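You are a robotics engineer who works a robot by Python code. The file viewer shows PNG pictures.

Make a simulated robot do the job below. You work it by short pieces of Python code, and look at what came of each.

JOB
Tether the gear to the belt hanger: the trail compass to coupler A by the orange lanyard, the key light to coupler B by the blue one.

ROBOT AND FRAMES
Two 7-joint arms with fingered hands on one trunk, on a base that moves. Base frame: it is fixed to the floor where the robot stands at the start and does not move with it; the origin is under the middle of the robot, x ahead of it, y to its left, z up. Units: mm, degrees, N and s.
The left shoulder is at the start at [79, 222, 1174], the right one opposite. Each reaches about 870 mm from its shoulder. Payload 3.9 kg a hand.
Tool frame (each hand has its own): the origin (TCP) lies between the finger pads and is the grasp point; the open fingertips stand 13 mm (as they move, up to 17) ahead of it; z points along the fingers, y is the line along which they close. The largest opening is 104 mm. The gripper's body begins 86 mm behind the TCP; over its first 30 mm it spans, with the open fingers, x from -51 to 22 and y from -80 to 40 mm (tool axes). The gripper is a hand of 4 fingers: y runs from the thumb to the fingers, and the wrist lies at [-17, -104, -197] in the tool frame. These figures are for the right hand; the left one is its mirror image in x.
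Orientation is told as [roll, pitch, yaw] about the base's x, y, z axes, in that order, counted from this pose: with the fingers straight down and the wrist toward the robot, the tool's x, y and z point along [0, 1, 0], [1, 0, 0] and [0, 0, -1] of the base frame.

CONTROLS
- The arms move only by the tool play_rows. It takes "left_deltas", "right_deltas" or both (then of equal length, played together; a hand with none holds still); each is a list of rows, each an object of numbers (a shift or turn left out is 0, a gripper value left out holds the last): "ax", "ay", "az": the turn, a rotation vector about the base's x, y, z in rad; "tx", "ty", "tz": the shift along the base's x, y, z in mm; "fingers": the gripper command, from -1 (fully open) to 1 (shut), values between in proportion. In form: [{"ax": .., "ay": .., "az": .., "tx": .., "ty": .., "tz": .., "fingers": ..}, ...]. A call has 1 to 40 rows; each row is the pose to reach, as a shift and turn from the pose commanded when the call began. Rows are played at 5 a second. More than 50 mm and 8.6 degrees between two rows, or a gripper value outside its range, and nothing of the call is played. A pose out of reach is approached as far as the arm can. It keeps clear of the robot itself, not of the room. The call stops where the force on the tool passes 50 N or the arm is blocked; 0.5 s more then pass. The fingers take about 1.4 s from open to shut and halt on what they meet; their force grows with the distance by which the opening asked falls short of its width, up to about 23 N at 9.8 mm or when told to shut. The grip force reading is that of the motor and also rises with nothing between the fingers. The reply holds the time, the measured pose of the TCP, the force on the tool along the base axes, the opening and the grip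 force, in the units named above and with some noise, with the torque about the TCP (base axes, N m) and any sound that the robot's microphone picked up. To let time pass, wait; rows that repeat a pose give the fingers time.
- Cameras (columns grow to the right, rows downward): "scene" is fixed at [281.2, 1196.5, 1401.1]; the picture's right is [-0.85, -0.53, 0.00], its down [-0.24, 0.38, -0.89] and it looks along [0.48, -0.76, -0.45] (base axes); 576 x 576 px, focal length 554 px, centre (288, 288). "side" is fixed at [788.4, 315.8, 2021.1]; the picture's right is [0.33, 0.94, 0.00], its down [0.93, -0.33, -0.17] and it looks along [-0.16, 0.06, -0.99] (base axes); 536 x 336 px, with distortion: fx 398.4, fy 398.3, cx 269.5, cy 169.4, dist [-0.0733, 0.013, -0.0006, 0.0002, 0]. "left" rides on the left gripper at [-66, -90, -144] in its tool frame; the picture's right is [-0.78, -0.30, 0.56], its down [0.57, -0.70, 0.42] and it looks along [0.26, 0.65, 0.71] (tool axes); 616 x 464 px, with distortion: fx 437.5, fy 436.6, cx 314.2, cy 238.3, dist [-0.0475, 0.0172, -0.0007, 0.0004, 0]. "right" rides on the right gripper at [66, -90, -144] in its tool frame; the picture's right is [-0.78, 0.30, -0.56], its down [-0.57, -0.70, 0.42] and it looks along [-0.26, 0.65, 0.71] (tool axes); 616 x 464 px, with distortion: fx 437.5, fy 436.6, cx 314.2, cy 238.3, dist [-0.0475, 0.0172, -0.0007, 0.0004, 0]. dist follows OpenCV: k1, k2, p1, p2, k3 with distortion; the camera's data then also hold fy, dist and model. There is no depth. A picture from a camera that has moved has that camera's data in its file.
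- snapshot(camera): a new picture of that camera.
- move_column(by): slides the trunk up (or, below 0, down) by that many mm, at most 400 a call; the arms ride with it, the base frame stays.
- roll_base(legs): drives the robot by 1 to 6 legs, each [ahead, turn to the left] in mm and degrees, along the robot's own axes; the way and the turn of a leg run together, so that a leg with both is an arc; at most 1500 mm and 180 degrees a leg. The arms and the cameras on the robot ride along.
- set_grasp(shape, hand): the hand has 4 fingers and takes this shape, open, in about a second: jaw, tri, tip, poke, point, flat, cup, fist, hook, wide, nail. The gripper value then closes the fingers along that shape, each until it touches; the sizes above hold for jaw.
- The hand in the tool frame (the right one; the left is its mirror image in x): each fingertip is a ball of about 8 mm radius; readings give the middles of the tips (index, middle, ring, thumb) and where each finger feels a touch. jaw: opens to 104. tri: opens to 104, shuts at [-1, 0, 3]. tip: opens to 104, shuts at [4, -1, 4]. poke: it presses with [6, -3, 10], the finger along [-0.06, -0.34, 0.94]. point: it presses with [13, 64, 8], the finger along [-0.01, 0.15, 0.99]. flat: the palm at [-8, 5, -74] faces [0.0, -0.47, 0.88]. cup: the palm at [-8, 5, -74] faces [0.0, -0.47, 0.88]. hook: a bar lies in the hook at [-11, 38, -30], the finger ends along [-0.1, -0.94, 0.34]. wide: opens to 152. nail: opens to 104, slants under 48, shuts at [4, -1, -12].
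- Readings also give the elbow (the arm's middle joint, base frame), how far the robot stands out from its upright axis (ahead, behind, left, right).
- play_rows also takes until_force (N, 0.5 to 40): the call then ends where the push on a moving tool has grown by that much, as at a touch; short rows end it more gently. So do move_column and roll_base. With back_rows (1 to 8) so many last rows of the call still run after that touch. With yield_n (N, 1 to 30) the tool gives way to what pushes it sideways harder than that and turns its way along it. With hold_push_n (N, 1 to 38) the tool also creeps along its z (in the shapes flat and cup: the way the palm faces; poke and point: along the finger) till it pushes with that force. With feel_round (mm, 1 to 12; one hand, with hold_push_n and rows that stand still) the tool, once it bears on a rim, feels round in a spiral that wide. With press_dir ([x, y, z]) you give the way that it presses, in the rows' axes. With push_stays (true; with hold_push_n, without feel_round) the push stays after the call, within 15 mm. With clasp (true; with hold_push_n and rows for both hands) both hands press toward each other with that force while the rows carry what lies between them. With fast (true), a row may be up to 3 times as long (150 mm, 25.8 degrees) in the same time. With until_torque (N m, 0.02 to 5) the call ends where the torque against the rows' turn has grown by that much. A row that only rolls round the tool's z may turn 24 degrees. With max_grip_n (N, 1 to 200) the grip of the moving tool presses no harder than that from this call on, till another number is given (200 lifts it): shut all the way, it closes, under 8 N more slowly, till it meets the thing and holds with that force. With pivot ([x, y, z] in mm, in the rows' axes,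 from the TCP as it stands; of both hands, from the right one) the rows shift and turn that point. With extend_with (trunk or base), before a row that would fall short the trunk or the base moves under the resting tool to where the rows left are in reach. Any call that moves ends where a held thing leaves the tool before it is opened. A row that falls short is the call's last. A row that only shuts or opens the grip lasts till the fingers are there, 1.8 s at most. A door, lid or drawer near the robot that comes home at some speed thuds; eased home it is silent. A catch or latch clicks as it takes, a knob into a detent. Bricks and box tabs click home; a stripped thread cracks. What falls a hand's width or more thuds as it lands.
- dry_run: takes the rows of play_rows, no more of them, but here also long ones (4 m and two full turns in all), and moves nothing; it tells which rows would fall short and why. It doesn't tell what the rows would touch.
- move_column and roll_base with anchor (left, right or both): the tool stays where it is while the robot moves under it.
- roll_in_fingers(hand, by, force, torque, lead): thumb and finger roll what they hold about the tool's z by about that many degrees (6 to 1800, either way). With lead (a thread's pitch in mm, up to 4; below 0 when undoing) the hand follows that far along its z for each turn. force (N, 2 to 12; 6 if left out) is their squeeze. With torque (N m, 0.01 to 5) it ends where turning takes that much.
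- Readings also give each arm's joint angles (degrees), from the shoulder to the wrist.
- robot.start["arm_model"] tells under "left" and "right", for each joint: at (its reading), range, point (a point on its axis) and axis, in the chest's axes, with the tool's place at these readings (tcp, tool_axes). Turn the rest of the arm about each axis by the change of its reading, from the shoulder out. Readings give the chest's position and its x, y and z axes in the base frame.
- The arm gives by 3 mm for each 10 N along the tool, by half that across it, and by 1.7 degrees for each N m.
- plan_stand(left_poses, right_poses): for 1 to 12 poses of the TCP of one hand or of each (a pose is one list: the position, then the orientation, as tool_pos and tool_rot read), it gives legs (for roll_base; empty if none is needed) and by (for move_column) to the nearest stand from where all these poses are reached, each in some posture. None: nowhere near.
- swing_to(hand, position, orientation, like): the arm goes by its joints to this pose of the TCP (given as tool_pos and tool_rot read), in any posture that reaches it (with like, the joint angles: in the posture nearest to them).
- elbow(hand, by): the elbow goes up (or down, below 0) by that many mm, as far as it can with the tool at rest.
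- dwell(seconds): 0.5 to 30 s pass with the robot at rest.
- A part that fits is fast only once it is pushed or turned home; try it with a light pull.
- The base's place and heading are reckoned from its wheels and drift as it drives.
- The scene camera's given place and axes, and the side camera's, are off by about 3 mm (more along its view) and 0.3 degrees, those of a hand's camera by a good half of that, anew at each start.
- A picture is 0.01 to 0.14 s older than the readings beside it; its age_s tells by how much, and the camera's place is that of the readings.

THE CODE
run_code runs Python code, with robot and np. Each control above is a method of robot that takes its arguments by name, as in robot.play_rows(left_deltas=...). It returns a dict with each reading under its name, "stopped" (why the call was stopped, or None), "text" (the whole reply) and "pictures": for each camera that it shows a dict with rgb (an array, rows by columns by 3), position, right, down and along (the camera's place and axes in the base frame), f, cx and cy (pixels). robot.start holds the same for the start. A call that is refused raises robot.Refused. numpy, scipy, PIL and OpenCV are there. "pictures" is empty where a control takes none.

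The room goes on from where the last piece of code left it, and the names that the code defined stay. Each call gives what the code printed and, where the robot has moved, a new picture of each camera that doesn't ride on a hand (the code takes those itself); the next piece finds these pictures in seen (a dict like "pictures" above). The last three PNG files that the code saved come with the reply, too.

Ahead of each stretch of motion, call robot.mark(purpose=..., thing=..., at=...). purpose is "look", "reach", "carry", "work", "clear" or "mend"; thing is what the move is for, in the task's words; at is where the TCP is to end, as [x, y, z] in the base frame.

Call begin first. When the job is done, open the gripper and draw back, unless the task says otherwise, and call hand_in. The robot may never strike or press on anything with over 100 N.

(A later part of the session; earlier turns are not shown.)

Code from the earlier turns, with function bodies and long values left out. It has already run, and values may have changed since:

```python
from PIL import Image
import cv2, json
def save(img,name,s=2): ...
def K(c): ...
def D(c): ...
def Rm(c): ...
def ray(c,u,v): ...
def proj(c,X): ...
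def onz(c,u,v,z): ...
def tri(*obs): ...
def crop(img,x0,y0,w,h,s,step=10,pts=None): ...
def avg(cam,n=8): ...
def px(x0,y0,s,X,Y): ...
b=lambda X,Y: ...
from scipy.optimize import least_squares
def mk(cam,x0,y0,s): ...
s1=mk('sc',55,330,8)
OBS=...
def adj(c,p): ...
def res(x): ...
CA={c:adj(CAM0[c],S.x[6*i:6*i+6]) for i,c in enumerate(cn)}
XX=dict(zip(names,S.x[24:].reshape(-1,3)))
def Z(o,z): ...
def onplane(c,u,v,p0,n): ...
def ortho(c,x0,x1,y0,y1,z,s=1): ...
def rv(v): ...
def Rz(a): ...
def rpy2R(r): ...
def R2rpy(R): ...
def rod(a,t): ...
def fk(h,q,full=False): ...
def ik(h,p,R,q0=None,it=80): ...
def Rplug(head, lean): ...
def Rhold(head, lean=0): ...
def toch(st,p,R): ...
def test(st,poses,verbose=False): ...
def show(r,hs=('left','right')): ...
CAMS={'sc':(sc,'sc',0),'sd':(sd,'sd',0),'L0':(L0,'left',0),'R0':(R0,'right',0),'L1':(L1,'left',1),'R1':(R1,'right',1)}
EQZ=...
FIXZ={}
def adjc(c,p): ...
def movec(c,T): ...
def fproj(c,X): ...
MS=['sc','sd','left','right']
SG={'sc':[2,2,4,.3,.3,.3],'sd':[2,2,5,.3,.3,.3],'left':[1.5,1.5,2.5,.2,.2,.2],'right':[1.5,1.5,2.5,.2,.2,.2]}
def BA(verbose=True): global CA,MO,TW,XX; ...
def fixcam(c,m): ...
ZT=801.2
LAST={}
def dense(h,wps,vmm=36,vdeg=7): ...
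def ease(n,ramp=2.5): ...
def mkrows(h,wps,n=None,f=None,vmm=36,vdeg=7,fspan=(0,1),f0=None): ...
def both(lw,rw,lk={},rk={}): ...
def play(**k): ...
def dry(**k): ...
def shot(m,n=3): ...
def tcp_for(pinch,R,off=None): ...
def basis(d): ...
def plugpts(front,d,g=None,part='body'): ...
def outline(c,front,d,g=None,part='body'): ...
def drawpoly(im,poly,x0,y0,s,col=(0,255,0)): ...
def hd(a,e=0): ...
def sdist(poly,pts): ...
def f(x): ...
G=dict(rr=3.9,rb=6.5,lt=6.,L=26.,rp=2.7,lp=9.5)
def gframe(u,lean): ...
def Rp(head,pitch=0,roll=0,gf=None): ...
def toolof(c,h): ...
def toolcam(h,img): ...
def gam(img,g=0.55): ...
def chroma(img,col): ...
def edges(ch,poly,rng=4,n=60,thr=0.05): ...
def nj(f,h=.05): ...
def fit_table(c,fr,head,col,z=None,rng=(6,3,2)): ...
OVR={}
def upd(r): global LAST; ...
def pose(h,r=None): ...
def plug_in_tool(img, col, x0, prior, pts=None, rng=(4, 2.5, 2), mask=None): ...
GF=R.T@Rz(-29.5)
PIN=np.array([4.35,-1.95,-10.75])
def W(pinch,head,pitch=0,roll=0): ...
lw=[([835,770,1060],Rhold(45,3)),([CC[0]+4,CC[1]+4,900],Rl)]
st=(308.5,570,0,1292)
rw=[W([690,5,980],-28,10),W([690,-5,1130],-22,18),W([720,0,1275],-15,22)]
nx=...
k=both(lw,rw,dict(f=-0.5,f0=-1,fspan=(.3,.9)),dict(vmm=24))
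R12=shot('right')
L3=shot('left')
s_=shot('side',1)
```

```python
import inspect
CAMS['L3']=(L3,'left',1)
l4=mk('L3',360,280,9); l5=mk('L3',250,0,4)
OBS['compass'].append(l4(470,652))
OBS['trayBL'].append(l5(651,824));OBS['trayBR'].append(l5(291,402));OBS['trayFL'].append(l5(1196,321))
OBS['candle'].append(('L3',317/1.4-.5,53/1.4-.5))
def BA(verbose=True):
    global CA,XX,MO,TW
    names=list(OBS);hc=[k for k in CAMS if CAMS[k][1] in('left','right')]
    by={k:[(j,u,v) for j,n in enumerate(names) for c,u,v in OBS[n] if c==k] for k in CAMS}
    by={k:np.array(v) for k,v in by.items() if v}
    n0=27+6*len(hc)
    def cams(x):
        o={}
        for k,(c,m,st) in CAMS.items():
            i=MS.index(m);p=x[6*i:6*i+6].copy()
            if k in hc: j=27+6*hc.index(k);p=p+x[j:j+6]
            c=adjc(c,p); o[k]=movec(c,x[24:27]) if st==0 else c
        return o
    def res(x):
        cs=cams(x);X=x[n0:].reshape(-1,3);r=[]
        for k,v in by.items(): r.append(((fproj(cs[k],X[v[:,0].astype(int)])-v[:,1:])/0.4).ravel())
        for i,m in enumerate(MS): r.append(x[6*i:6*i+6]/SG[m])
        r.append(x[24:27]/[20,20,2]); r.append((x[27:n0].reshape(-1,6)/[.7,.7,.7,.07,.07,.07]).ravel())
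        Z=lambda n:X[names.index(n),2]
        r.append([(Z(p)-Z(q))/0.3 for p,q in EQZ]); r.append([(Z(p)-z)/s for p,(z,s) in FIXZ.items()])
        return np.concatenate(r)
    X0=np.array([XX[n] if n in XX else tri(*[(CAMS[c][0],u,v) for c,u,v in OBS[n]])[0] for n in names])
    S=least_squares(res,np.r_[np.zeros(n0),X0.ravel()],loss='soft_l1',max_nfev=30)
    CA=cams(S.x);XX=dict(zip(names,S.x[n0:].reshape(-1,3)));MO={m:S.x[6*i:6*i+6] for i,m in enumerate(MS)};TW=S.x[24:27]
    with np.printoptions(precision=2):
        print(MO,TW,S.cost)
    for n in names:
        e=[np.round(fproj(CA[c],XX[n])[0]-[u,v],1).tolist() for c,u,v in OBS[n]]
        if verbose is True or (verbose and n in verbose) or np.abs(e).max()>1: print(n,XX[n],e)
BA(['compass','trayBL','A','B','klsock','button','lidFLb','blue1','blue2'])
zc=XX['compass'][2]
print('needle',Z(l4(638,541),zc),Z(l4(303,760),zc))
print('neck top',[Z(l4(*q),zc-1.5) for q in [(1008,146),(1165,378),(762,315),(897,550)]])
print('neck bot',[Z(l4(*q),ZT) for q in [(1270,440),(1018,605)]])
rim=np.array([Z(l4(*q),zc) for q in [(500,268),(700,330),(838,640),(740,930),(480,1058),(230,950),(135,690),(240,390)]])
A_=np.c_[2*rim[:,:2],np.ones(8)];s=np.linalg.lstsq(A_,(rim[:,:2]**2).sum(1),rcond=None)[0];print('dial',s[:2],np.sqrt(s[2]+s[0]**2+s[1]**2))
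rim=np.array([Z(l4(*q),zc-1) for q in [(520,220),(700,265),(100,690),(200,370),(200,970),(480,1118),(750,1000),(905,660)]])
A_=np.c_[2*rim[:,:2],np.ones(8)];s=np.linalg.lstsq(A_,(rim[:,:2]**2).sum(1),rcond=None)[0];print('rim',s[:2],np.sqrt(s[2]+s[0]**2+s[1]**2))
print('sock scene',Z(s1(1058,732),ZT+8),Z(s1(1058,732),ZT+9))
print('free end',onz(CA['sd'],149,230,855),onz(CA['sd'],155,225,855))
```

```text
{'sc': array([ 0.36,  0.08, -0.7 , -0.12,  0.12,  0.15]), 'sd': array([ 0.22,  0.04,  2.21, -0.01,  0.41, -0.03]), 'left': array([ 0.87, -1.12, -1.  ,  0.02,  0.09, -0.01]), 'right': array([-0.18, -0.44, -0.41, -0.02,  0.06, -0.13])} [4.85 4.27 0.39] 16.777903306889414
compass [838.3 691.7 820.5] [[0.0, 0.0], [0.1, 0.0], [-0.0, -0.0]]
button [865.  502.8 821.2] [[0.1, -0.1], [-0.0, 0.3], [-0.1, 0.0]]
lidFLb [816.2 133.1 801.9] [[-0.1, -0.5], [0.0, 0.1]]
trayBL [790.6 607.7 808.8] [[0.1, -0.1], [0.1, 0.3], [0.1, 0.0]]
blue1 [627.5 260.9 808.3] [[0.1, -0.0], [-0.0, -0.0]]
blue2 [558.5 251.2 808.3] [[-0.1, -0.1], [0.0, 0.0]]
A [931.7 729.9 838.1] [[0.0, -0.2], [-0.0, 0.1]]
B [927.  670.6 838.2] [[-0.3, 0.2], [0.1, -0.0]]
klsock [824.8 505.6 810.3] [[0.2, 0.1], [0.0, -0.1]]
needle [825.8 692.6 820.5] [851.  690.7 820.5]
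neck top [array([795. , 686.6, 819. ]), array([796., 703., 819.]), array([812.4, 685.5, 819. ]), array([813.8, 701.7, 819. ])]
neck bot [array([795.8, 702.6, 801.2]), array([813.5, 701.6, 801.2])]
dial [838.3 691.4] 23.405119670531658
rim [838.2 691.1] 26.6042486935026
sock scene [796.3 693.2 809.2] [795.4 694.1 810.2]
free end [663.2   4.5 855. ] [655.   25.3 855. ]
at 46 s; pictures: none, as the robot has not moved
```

```python
ZT=801.5
CC=np.array([838.3,691.4,820.3]);CH=-4.2
rw=[W([815,130,1280],-15,20),W([875,265,1268],-15,15),W([885,335,1235],-14,10),W([870,420,1150],-12,5),W([825,520,1010],-10,0),W([765,590,905],-6,0),W([750,612,868],CH,0)]
Rl=Rhold(CH,6)
OVR['left']=toolof(adjc(CA['L3'],-MO['left']),'left');print(OVR['left'][0],LAST['left_tool_pos'])
lp=np.array([CC[0]-.3,CC[1]-0.3,817.0])
lw=[(lp+[0,0,30],Rl),(lp,Rl)]
test(st,[('r%d'%i,'right',*w) for i,w in enumerate(rw)],True)
k=both(lw,rw,{},dict(vmm=27))
dry(**k)
```

```text
[842.1 693.7 899.2] [842.2, 695.0, 897.8]
r0 [ -8.  61.  43. 126.  87. -66. -61.] 18.3 elbow [ 371.   85. 1166.]
r1 [ 12.  68.  12. 130.  68. -61. -35.] 13.9 elbow [ 447.   80. 1198.]
r2 [ 22.  64.  -4. 131.  59. -63. -24.] 13.0 elbow [ 488.   95. 1190.]
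r3 [ 22.  49. -20. 133.  41. -67. -20.] 11.1 elbow [ 506.  143. 1124.]
r4 [ 13.  32. -39. 127.  16. -62. -18.] 17.3 elbow [ 468.  211. 1050.]
r5 [  7.  29. -56. 117.  -3. -48.  -9.] 27.5 elbow [ 435.  231. 1031.]
r6 [  7.  26. -60. 110.  -8. -43.  -6.] 33.8 elbow [ 430.  242. 1026.]
{'left_deltas': 34, 'right_deltas': 34} every row is in reach
left fingertips at the last pose, as now bent (base frame): [[825.0, 647.0, 812.0], [847.0, 645.0, 814.0], [869.0, 643.0, 821.0], [843.0, 739.0, 814.0]]
right fingertips at the last pose, as now bent (base frame): [[750.0, 625.0, 868.0], [738.0, 611.0, 915.0], [749.0, 604.0, 931.0], [749.0, 600.0, 871.0]]
at 46 s; pictures: scene, side
```

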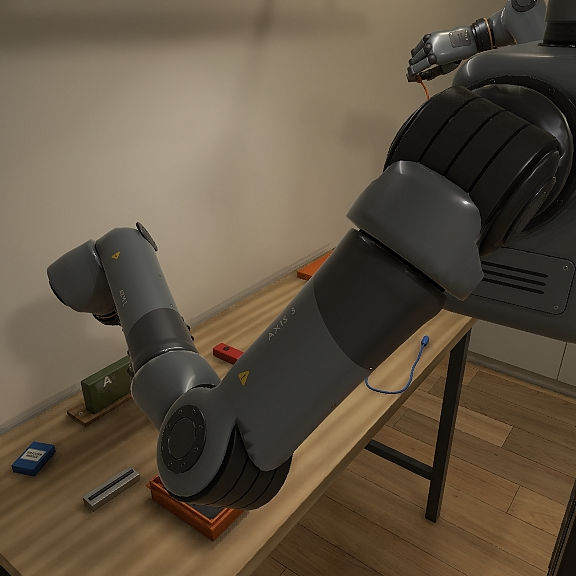

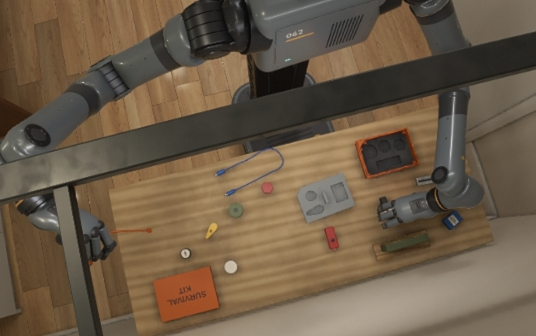

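```python
lp=np.array([CC[0]-.3,CC[1]-0.3,818.3])
rr=mkrows('right',rw,vmm=27)
ll=mkrows('left',[(lp+[0,0,30],Rl),(lp,Rl)],n=10,f=-0.38)
ll=[dict(tz=0.)]*(len(rr)-len(ll))+ll
robot.mark(purpose='carry',thing='orange lanyard',at=rw[-1][0].round(0).tolist())
r=play(left_deltas=ll,right_deltas=rr)
R13=shot('right',1);L4=shot('left',1)
R13=shot('right');L4=shot('left')
save(L4['rgb'],'a.png',2.3);save(R13['rgb'],'b.png',2.3)
ortho(fixcam(shot('side'),'sd'),500,1000,100,900,806,2).save('c.png')
```

```text
t 53.5 stopped None base [303.9, 567.9, -0.2] chest [307.8, 570.0, 1291.9]
left [839.6, 693.1, 817.5] [5.9, 0.0, -94.2] F [0.0, 0.1, 0.0] M [0.02, 0.02, 0.03] gap 72.6 g 0.0 
   tips [[-11.0, 43.4, 3.5], [11.6, 44.8, 3.8], [32.7, 43.8, -0.2], [-0.1, -44.9, 2.6]] q [21.0, 28.8, -29.3, 87.7, 67.2, -72.1, -70.5]
right [759.8, 613.1, 862.0] [-31.7, -6.3, 72.8] F [0.6, 0.2, -0.6] M [0.02, 0.0, 0.0] gap 6.4 g 5.8 
   tips [[8.2, 7.6, -12.2], [-11.2, -2.2, -57.3], [-29.5, -4.3, -63.8], [0.6, -14.7, -13.3]] q [11.6, 29.7, -64.2, 110.0, -9.5, -42.8, 1.0]
  >> right_touch: [[5.2, 3.0, -8.3], -, -, [2.6, -8.4, -9.1]] | left joints allow a turn about the tool's z of: [150.0, -90.0] | right joints allow a turn about the tool's z of: [60.0, -250.0]
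at 54 s; pictures: scene, side, a.png, b.png, c.png
```

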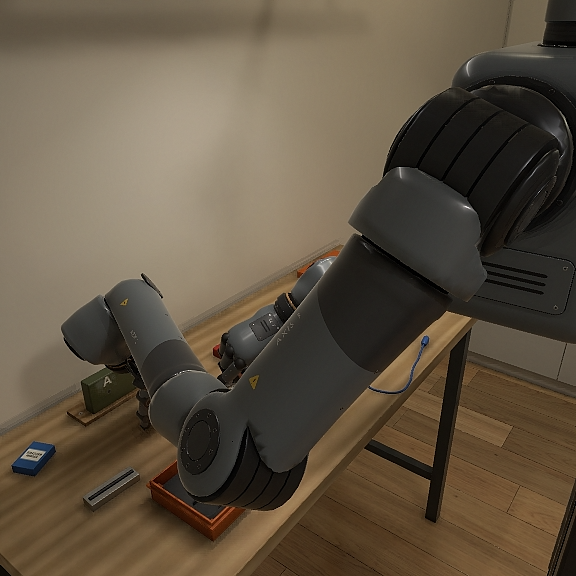

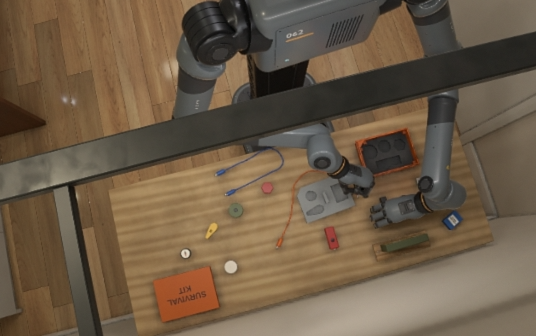

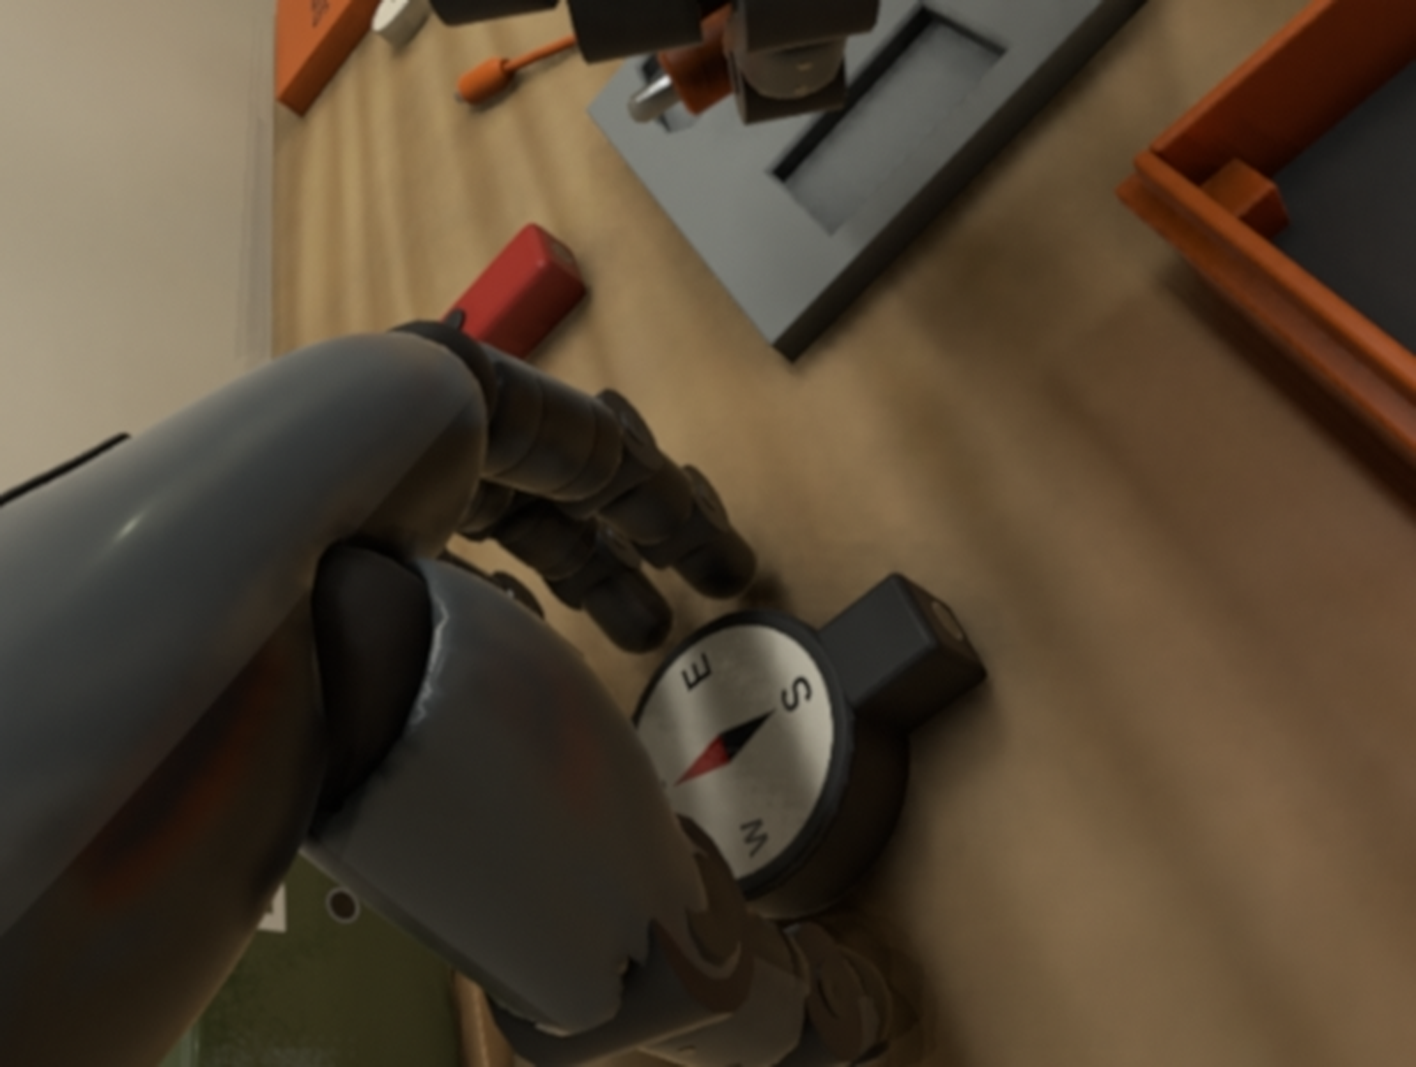

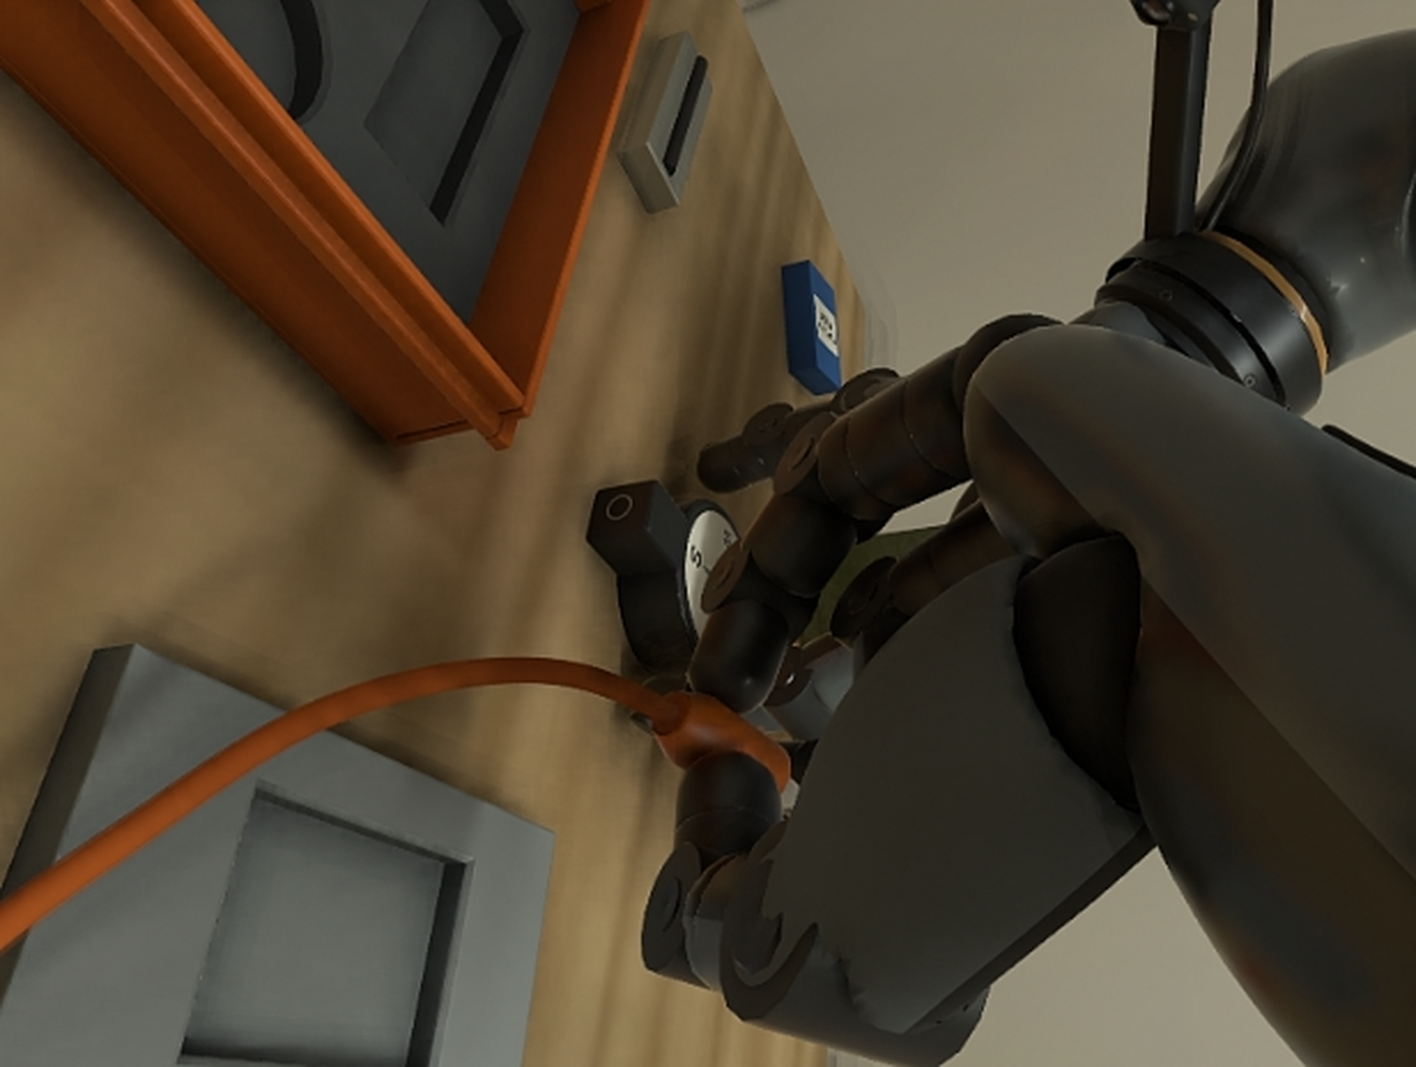

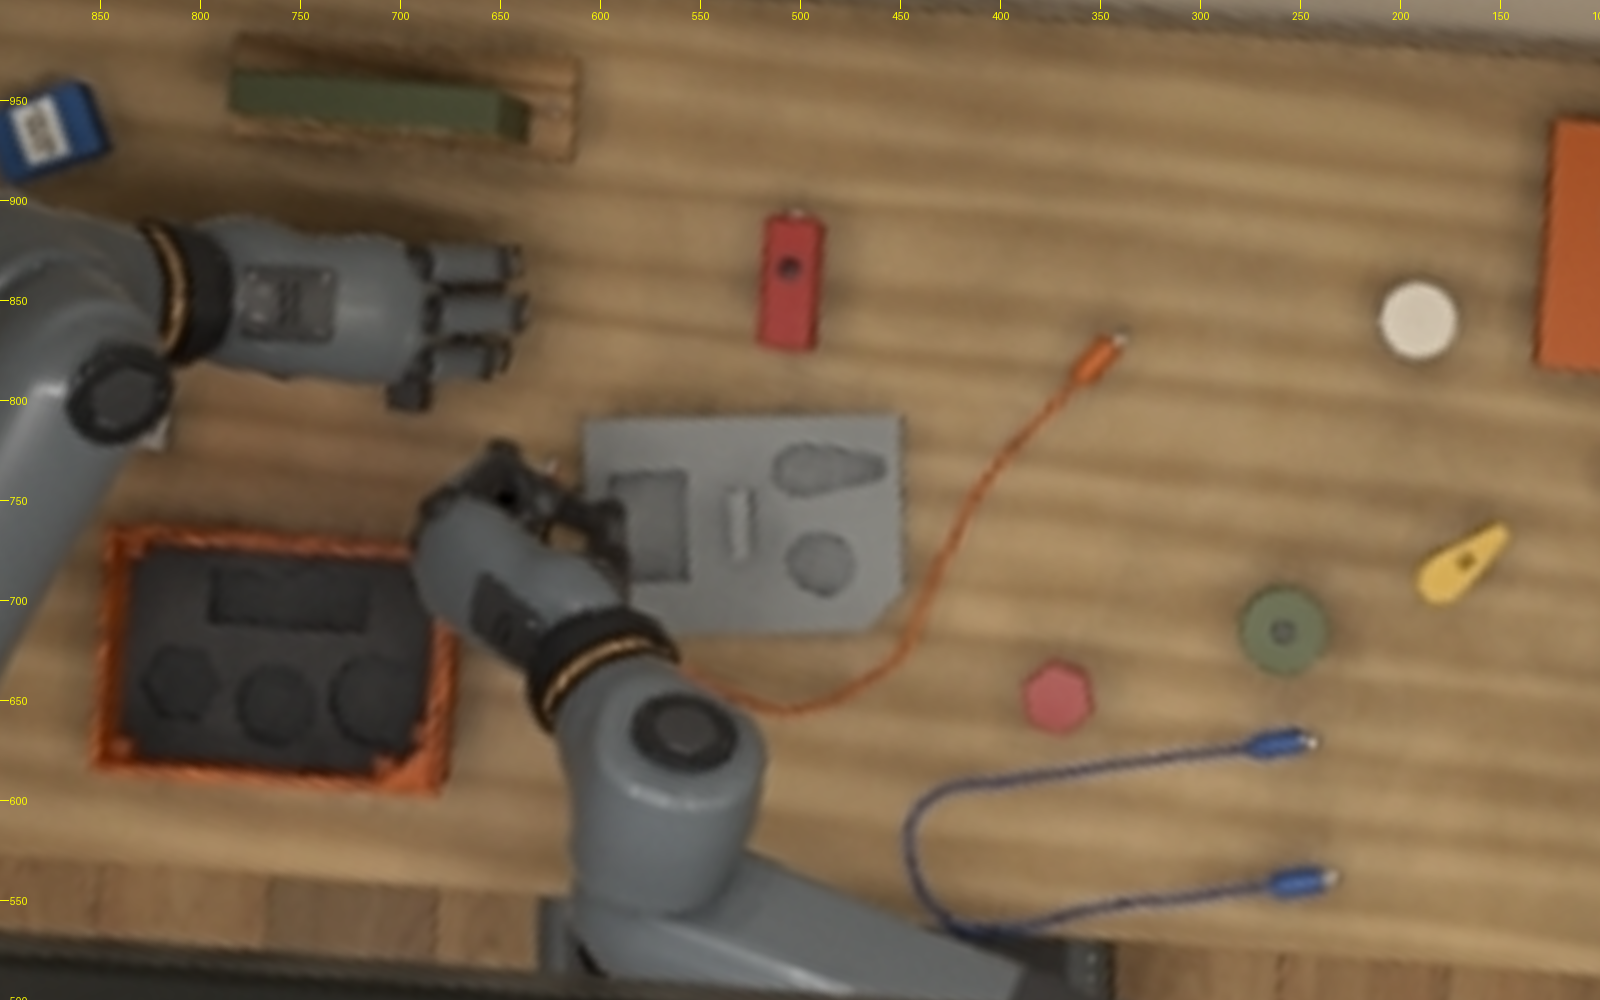

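```python
crop(gam(L4['rgb'],.6),260,0,100,70,12).save('a.png')
crop(gam(R13['rgb'],.55),240,195,120,175,8).save('b.png')
crop(gam(L4['rgb'],.55),280,235,160,130,9).save('c.png')
```

```text
at 54 s; pictures: a.png, b.png, c.png
```

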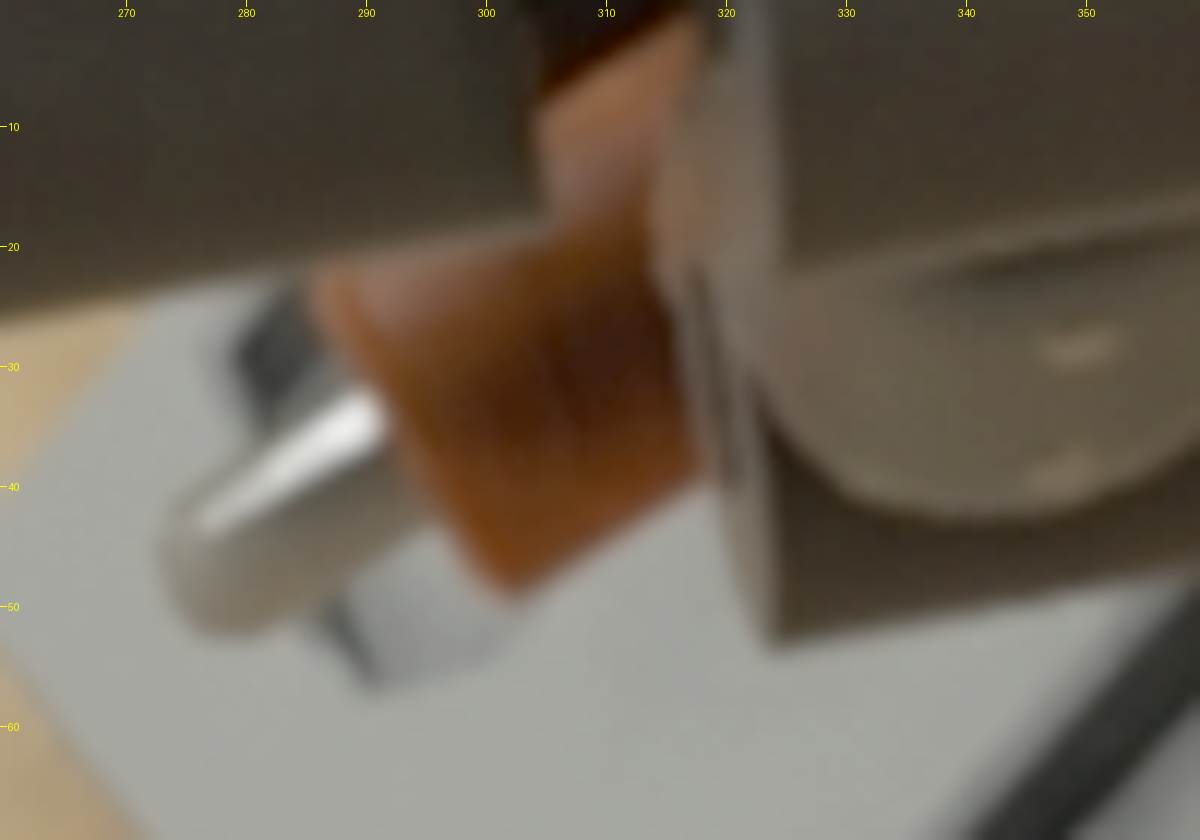

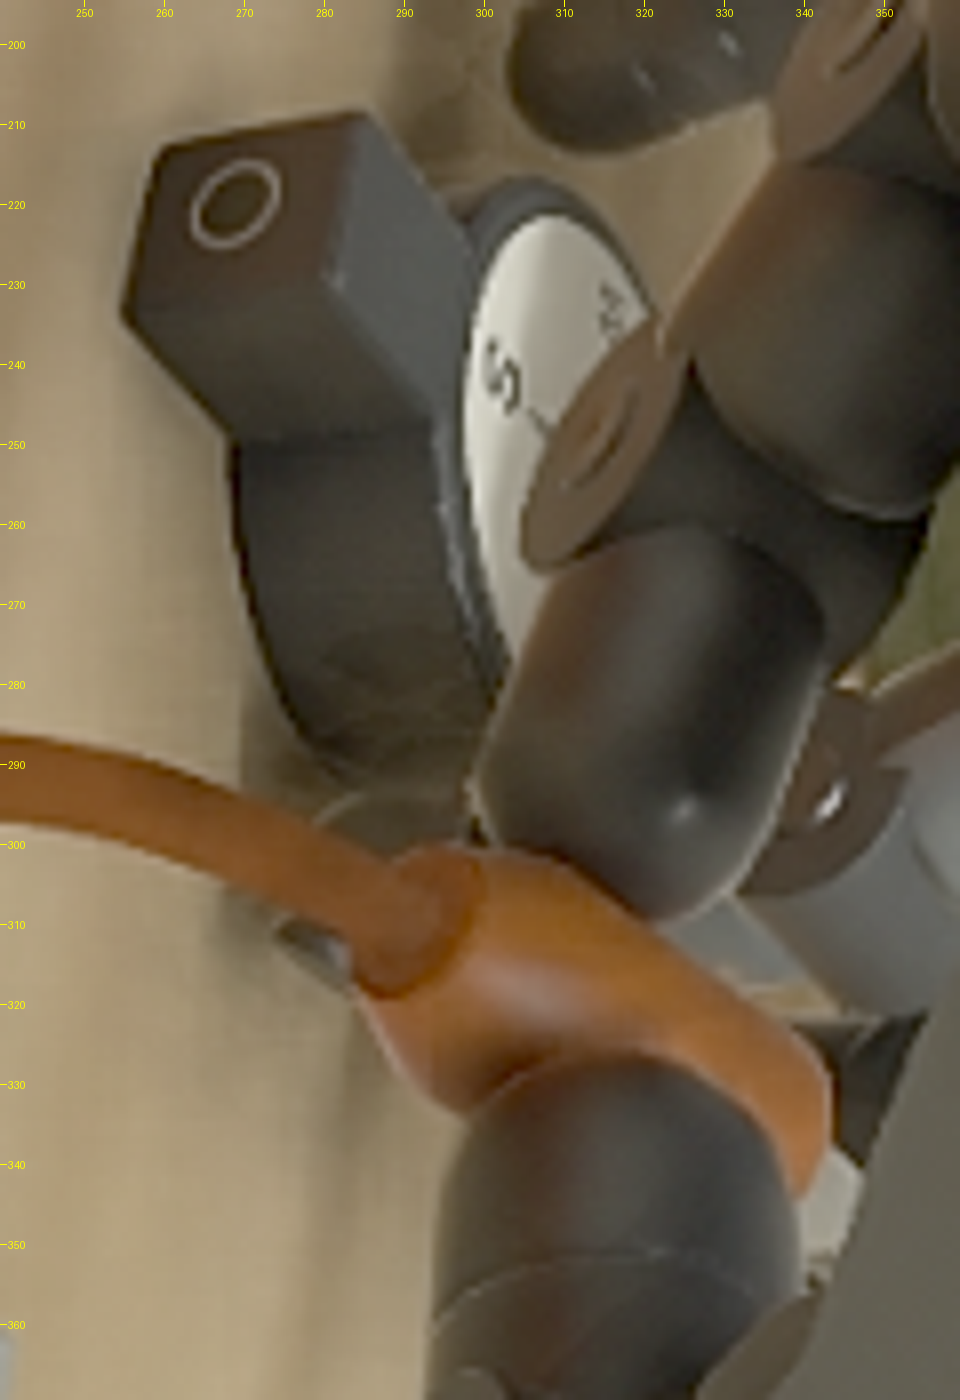

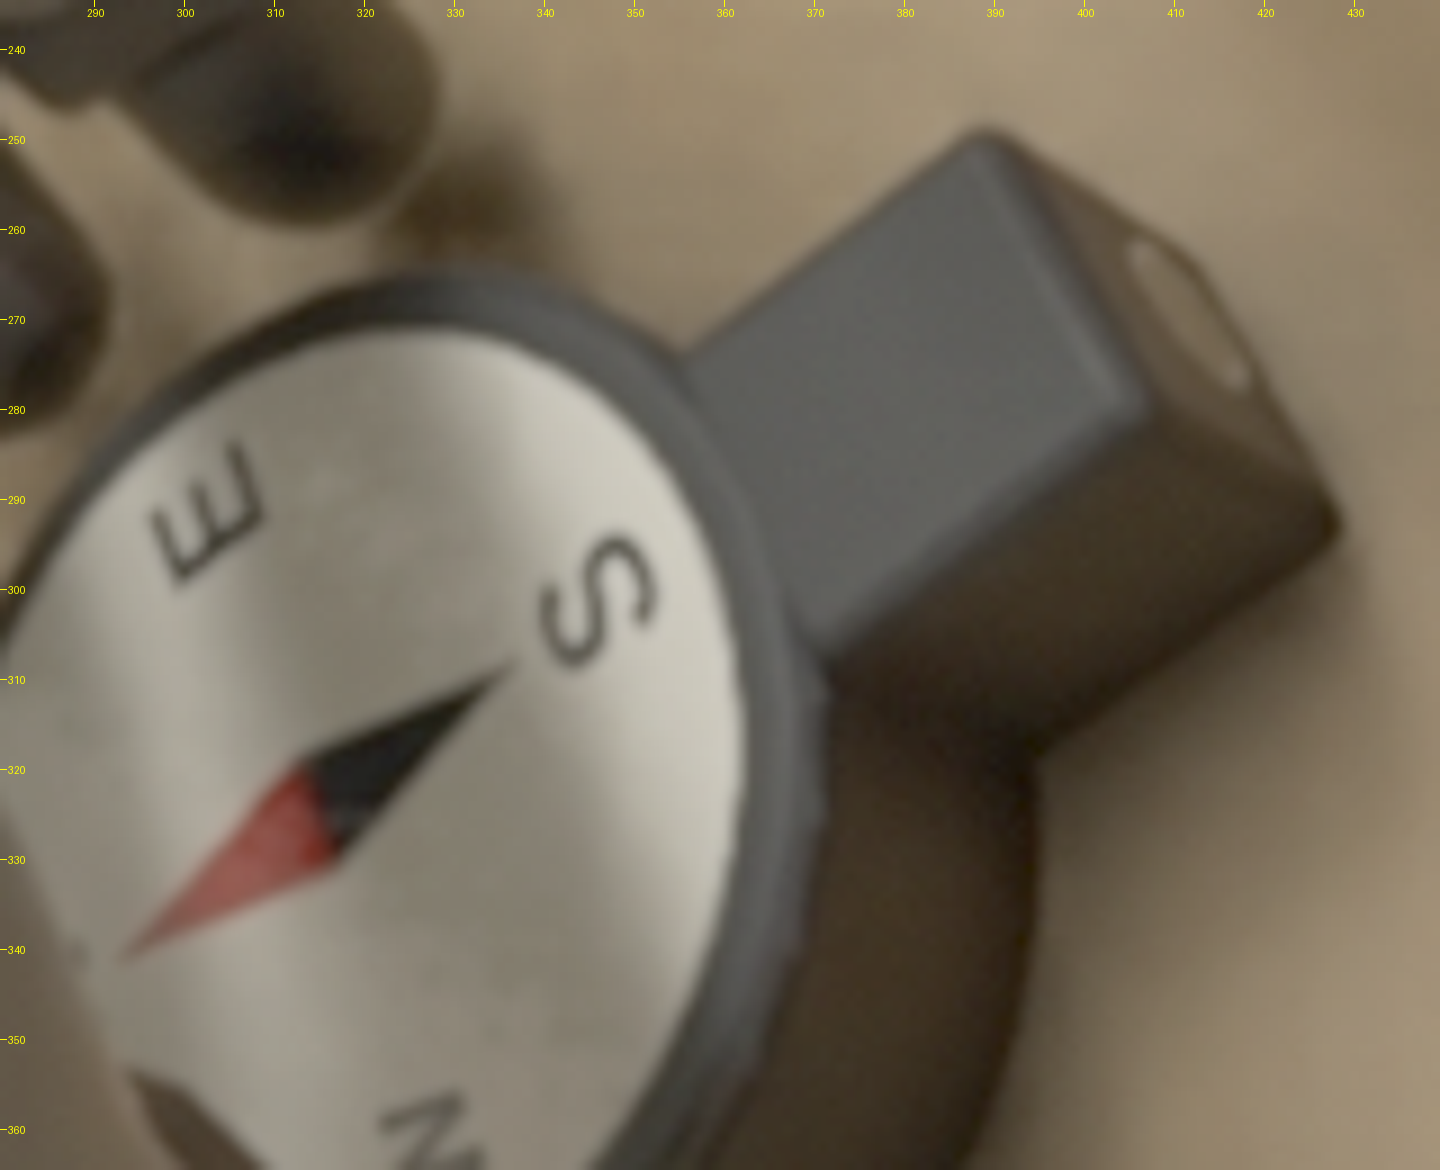

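```python
CAMS['L4']=(L4,'left',1);CAMS['R13']=(R13,'right',1)
l6=mk('L4',0,0,2.3);l7=mk('L4',280,235,9);l8=mk('L4',260,0,12);r7=mk('R13',0,0,2.3);r8=mk('R13',240,195,8)
print(fproj(fixcam(L4,'left'),[XX['A'],XX['B'],XX['trayBL'],XX['trayBR']])*2.3,fproj(fixcam(R13,'right'),[XX['trayBL'],XX['trayFL'],XX['label'],XX['rodR'],XX['rodL']])*2.3)
OBS['csock']=[l7(1190,316),r8(236,204),s1(1058,732)]
OBS['compass'].append(l7(320,812))
OBS['trayBL']+=[l6(771,344),r7(555,829)];OBS['trayBR'].append(l6(587,109));OBS['trayFL'].append(r7(135,643));OBS['label'].append(r7(826,326))
OBS['B'].append(l6(343,904))
OBS['letS']=[l7(597,602),r8(503,378),l4(705,497)]
BA(['compass','csock','trayBL','A','B','letS','label'])
G['lp']=10.0
def pinpts(front,d,g=None):
    g=g or G;d,a,b=basis(np.array(d,float));th=np.linspace(0,2*np.pi,32,endpoint=False);C=np.outer(np.cos(th),a)+np.outer(np.sin(th),b)
    rings=[(0,g['rp'])]+[(g['lp']-g['rp']+g['rp']*np.sin(t),g['rp']*np.cos(t)) for t in np.linspace(0,1.5,6)]
    return np.concatenate([front+s*d+r*C for s,r in rings])
def outline(c,front,d,g=None,part='body'):
    P=plugpts(front,d,g,part) if part=='body' else pinpts(front,d,g)
    return cv2.convexHull(fproj(c,P).astype('f4'))[:,0]
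eRb=[r8(*q)[1:] for q in [(410,852),(450,843),(520,848),(565,856),(610,888),(670,930),(740,988),(805,1042),(830,1085),(828,1150),(352,965),(372,1015),(405,1075),(440,1102)]]
eRp=[r8(*q)[1:] for q in [(840,1152),(860,1172)]]
eLb=[l8(*q)[1:] for q in [(700,482),(620,540),(535,597),(490,590),(455,530),(320,310),(345,360),(560,85),(660,28)]]
eLp=[l8(*q)[1:] for q in [(350,388),(270,435),(190,490),(160,545),(178,612),(235,642),(300,612),(370,565),(420,535)]]
def fitplug(items,fr0,h0,e0=0,free=False):
    def f(x):
        g=dict(G);d=hd(x[3],x[4])
        if free: g['rp']=x[5];g['lp']=x[6]
        return np.concatenate([sdist(outline(c,x[:3],d,g,pt),E) for c,pt,E in items if len(E)]+[(x[3:5]-[h0,e0])/15])
    S=least_squares(f,np.r_[fr0,h0,e0,[G['rp'],G['lp']] if free else []],jac=nj(f),loss='soft_l1',f_scale=.6);return S.x,np.abs(S.fun).max()
p,R=toolof(adjc(CA['R13'],-MO['right']),'right');print('tool',p,R2rpy(R))
x,e=fitplug([(CA['R13'],'body',eRb),(CA['R13'],'pin',eRp),(CA['L4'],'body',eLb),(CA['L4'],'pin',eLp)],p+R@(PIN+13*GF[:,0]),CH,8,True)
with np.printoptions(precision=2): print(x,e)
G['rp'],G['lp']=x[5],x[6];fr=x[:3];dd=hd(x[3],x[4])
print('centre in grasp frame',GF.T@(R.T@(fr-13*dd-p)-PIN),GF.T@R.T@dd*100)
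im=crop(gam(L4['rgb'],.6),260,0,100,70,8)
for pt in['body','pin']: drawpoly(im,outline(CA['L4'],fr,dd,part=pt),260,0,8,(0,255,255))
im2=crop(gam(R13['rgb'],.6),265,290,100,70,8)
for pt in['body','pin']: drawpoly(im2,outline(CA['R13'],fr,dd,part=pt),265,290,8,(0,255,255))
Image.fromarray(np.hstack([np.array(im),np.array(im2)])).save('a.png')
```

```text
[[ 354.2 1217.6]
 [ 334.1  898.5]
 [ 765.   339.2]
 [ 580.3  105.7]] [[545.8 834.5]
 [112.  645.4]
 [825.2 321. ]
 [663.7 162. ]
 [698.5  56.4]]
{'sc': array([-0.3 ,  0.2 , -1.92, -0.1 ,  0.12,  0.12]), 'sd': array([ 0.57, -0.04,  1.3 , -0.01,  0.43, -0.02]), 'left': array([-0.04, -0.86, -1.59,  0.1 ,  0.09,  0.02]), 'right': array([-0.36, -1.06, -1.95, -0.03,  0.08, -0.1 ])} [4.59 4.62 0.3 ] 24.96495447609422
compass [838.8 692.3 820.6] [[0.0, -0.1], [0.0, 0.1], [0.0, -0.0], [-0.0, 0.0]]
label [933.8 877.  814.5] [[0.1, 0.3], [-0.1, -0.3], [-0.0, -0.3], [0.1, -0.1]]
trayBL [790.7 608.9 809.6] [[0.0, -0.3], [0.2, 0.2], [0.3, 0.1], [0.6, 0.2], [0.1, 0.6]]
A [932.8 730.1 837.6] [[0.1, -0.1], [-0.0, 0.0]]
B [928.  670.4 837.6] [[-0.1, 0.2], [0.1, -0.0], [-0.0, 0.0]]
plateFL [932.3 784.6 807.3] [[-0.1, -1.1], [0.0, 0.2]]
csock [794.8 695.9 810.7] [[-0.1, -0.0], [-0.1, -0.1], [-0.0, 0.4]]
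letS [821.7 693.7 820.7] [[-0.0, -0.2], [-0.2, -0.2], [-0.2, 0.2]]
tool [760.4 613.7 862.1] [-31.9  -6.2  72.8]
[765.69 610.99 869.41  -7.28  13.27   2.67   9.79] 0.7995853039711168
centre in grasp frame [ 2.6 -1.1 -2.3] [97.3 -5.3 22.4]
at 54 s; pictures: a.png
```

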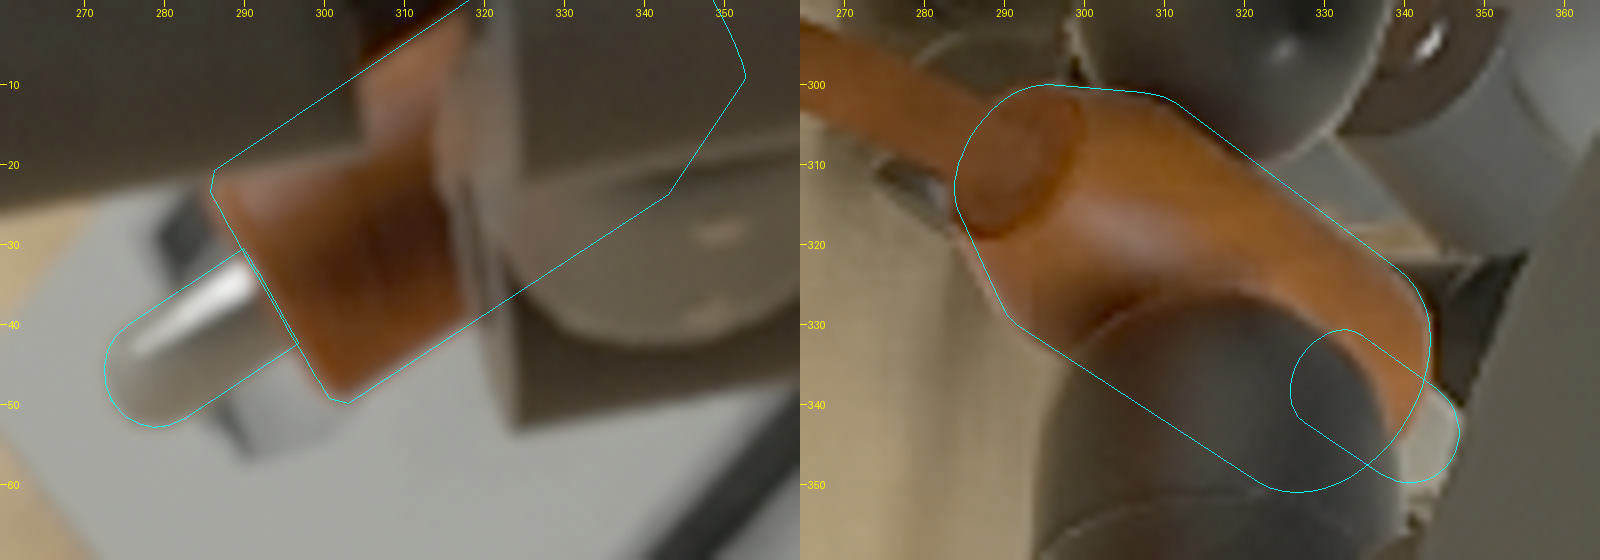

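```python
FRt=R.T@(fr-p);DDt=R.T@dd   # plug in right tool
pL,RL=toolof(adjc(CA['L4'],-MO['left']),'left');print(pL,R2rpy(RL))
robot.mark(purpose='reach',thing='trail compass',at=pL.round(0).tolist())
r=play(left_deltas=[dict(fingers=0.35)],max_grip_n=16)
robot.mark(purpose='carry',thing='trail compass',at=(pL+[0,0,38]).round(0).tolist())
r=play(left_deltas=[dict(tz=4.),dict(tz=14.),dict(tz=27.),dict(tz=35.),dict(tz=38.)])
R14=shot('right');L5=shot('left')
save(L5['rgb'],'a.png',2.3);crop(gam(R14['rgb'],.55),240,160,140,210,7).save('b.png')
crop(gam(L5['rgb'],.55),280,235,160,130,9).save('c.png')
```

```text
[838.8 692.9 818.9] [  5.9   0.1 -94.3]
t 55.6 stopped None base [303.9, 567.9, -0.2] chest [307.8, 569.9, 1291.9]
left [839.6, 693.1, 817.4] [5.9, 0.0, -94.2] F [1.4, 0.4, -0.3] M [0.02, 0.03, -0.03] gap 45.3 g 15.0 
   tips [[-9.0, 30.8, 5.0], [10.6, 30.8, 4.0], [31.7, 23.9, -0.6], [-0.3, -32.4, 3.4]] q [21.0, 28.8, -29.3, 87.7, 67.2, -72.1, -70.5]
  >> left_mean force: [-0.03, -0.07, -0.17] | left_touch: [[-8.8, 26.8, 3.8], [9.7, 26.3, 3.8], -, [0.2, -26.1, 2.7]] | right_mean force: [0.02, -0.22, -0.23] | right_touch: [[5.0, 3.0, -7.7], -, -, [3.4, -9.5, -10.4]] | left joints allow a turn about the tool's z of: [150.0, -90.0]
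t 57.0 stopped None base [303.9, 567.9, -0.2] chest [308.0, 568.5, 1293.0]
left [838.7, 693.2, 855.2] [5.9, 0.0, -94.2] F [-0.1, 0.1, -1.1] M [0.01, 0.01, 0.03] gap 44.6 g 16.4 
   tips [[-9.0, 30.8, 5.0], [10.6, 30.8, 4.0], [30.6, 23.5, -0.3], [-0.3, -32.4, 3.4]] q [20.9, 30.0, -27.0, 93.6, 67.1, -76.1, -66.5]
  >> left_touch: [[-8.8, 26.0, 4.2], [10.0, 24.9, 3.9], -, [0.1, -26.7, 3.3]] | right_touch: [[5.2, 2.8, -8.1], -, -, [2.8, -9.5, -9.9]] | left joints allow a turn about the tool's z of: [150.0, -100.0]
at 57 s; pictures: scene, side, a.png, b.png, c.png
```

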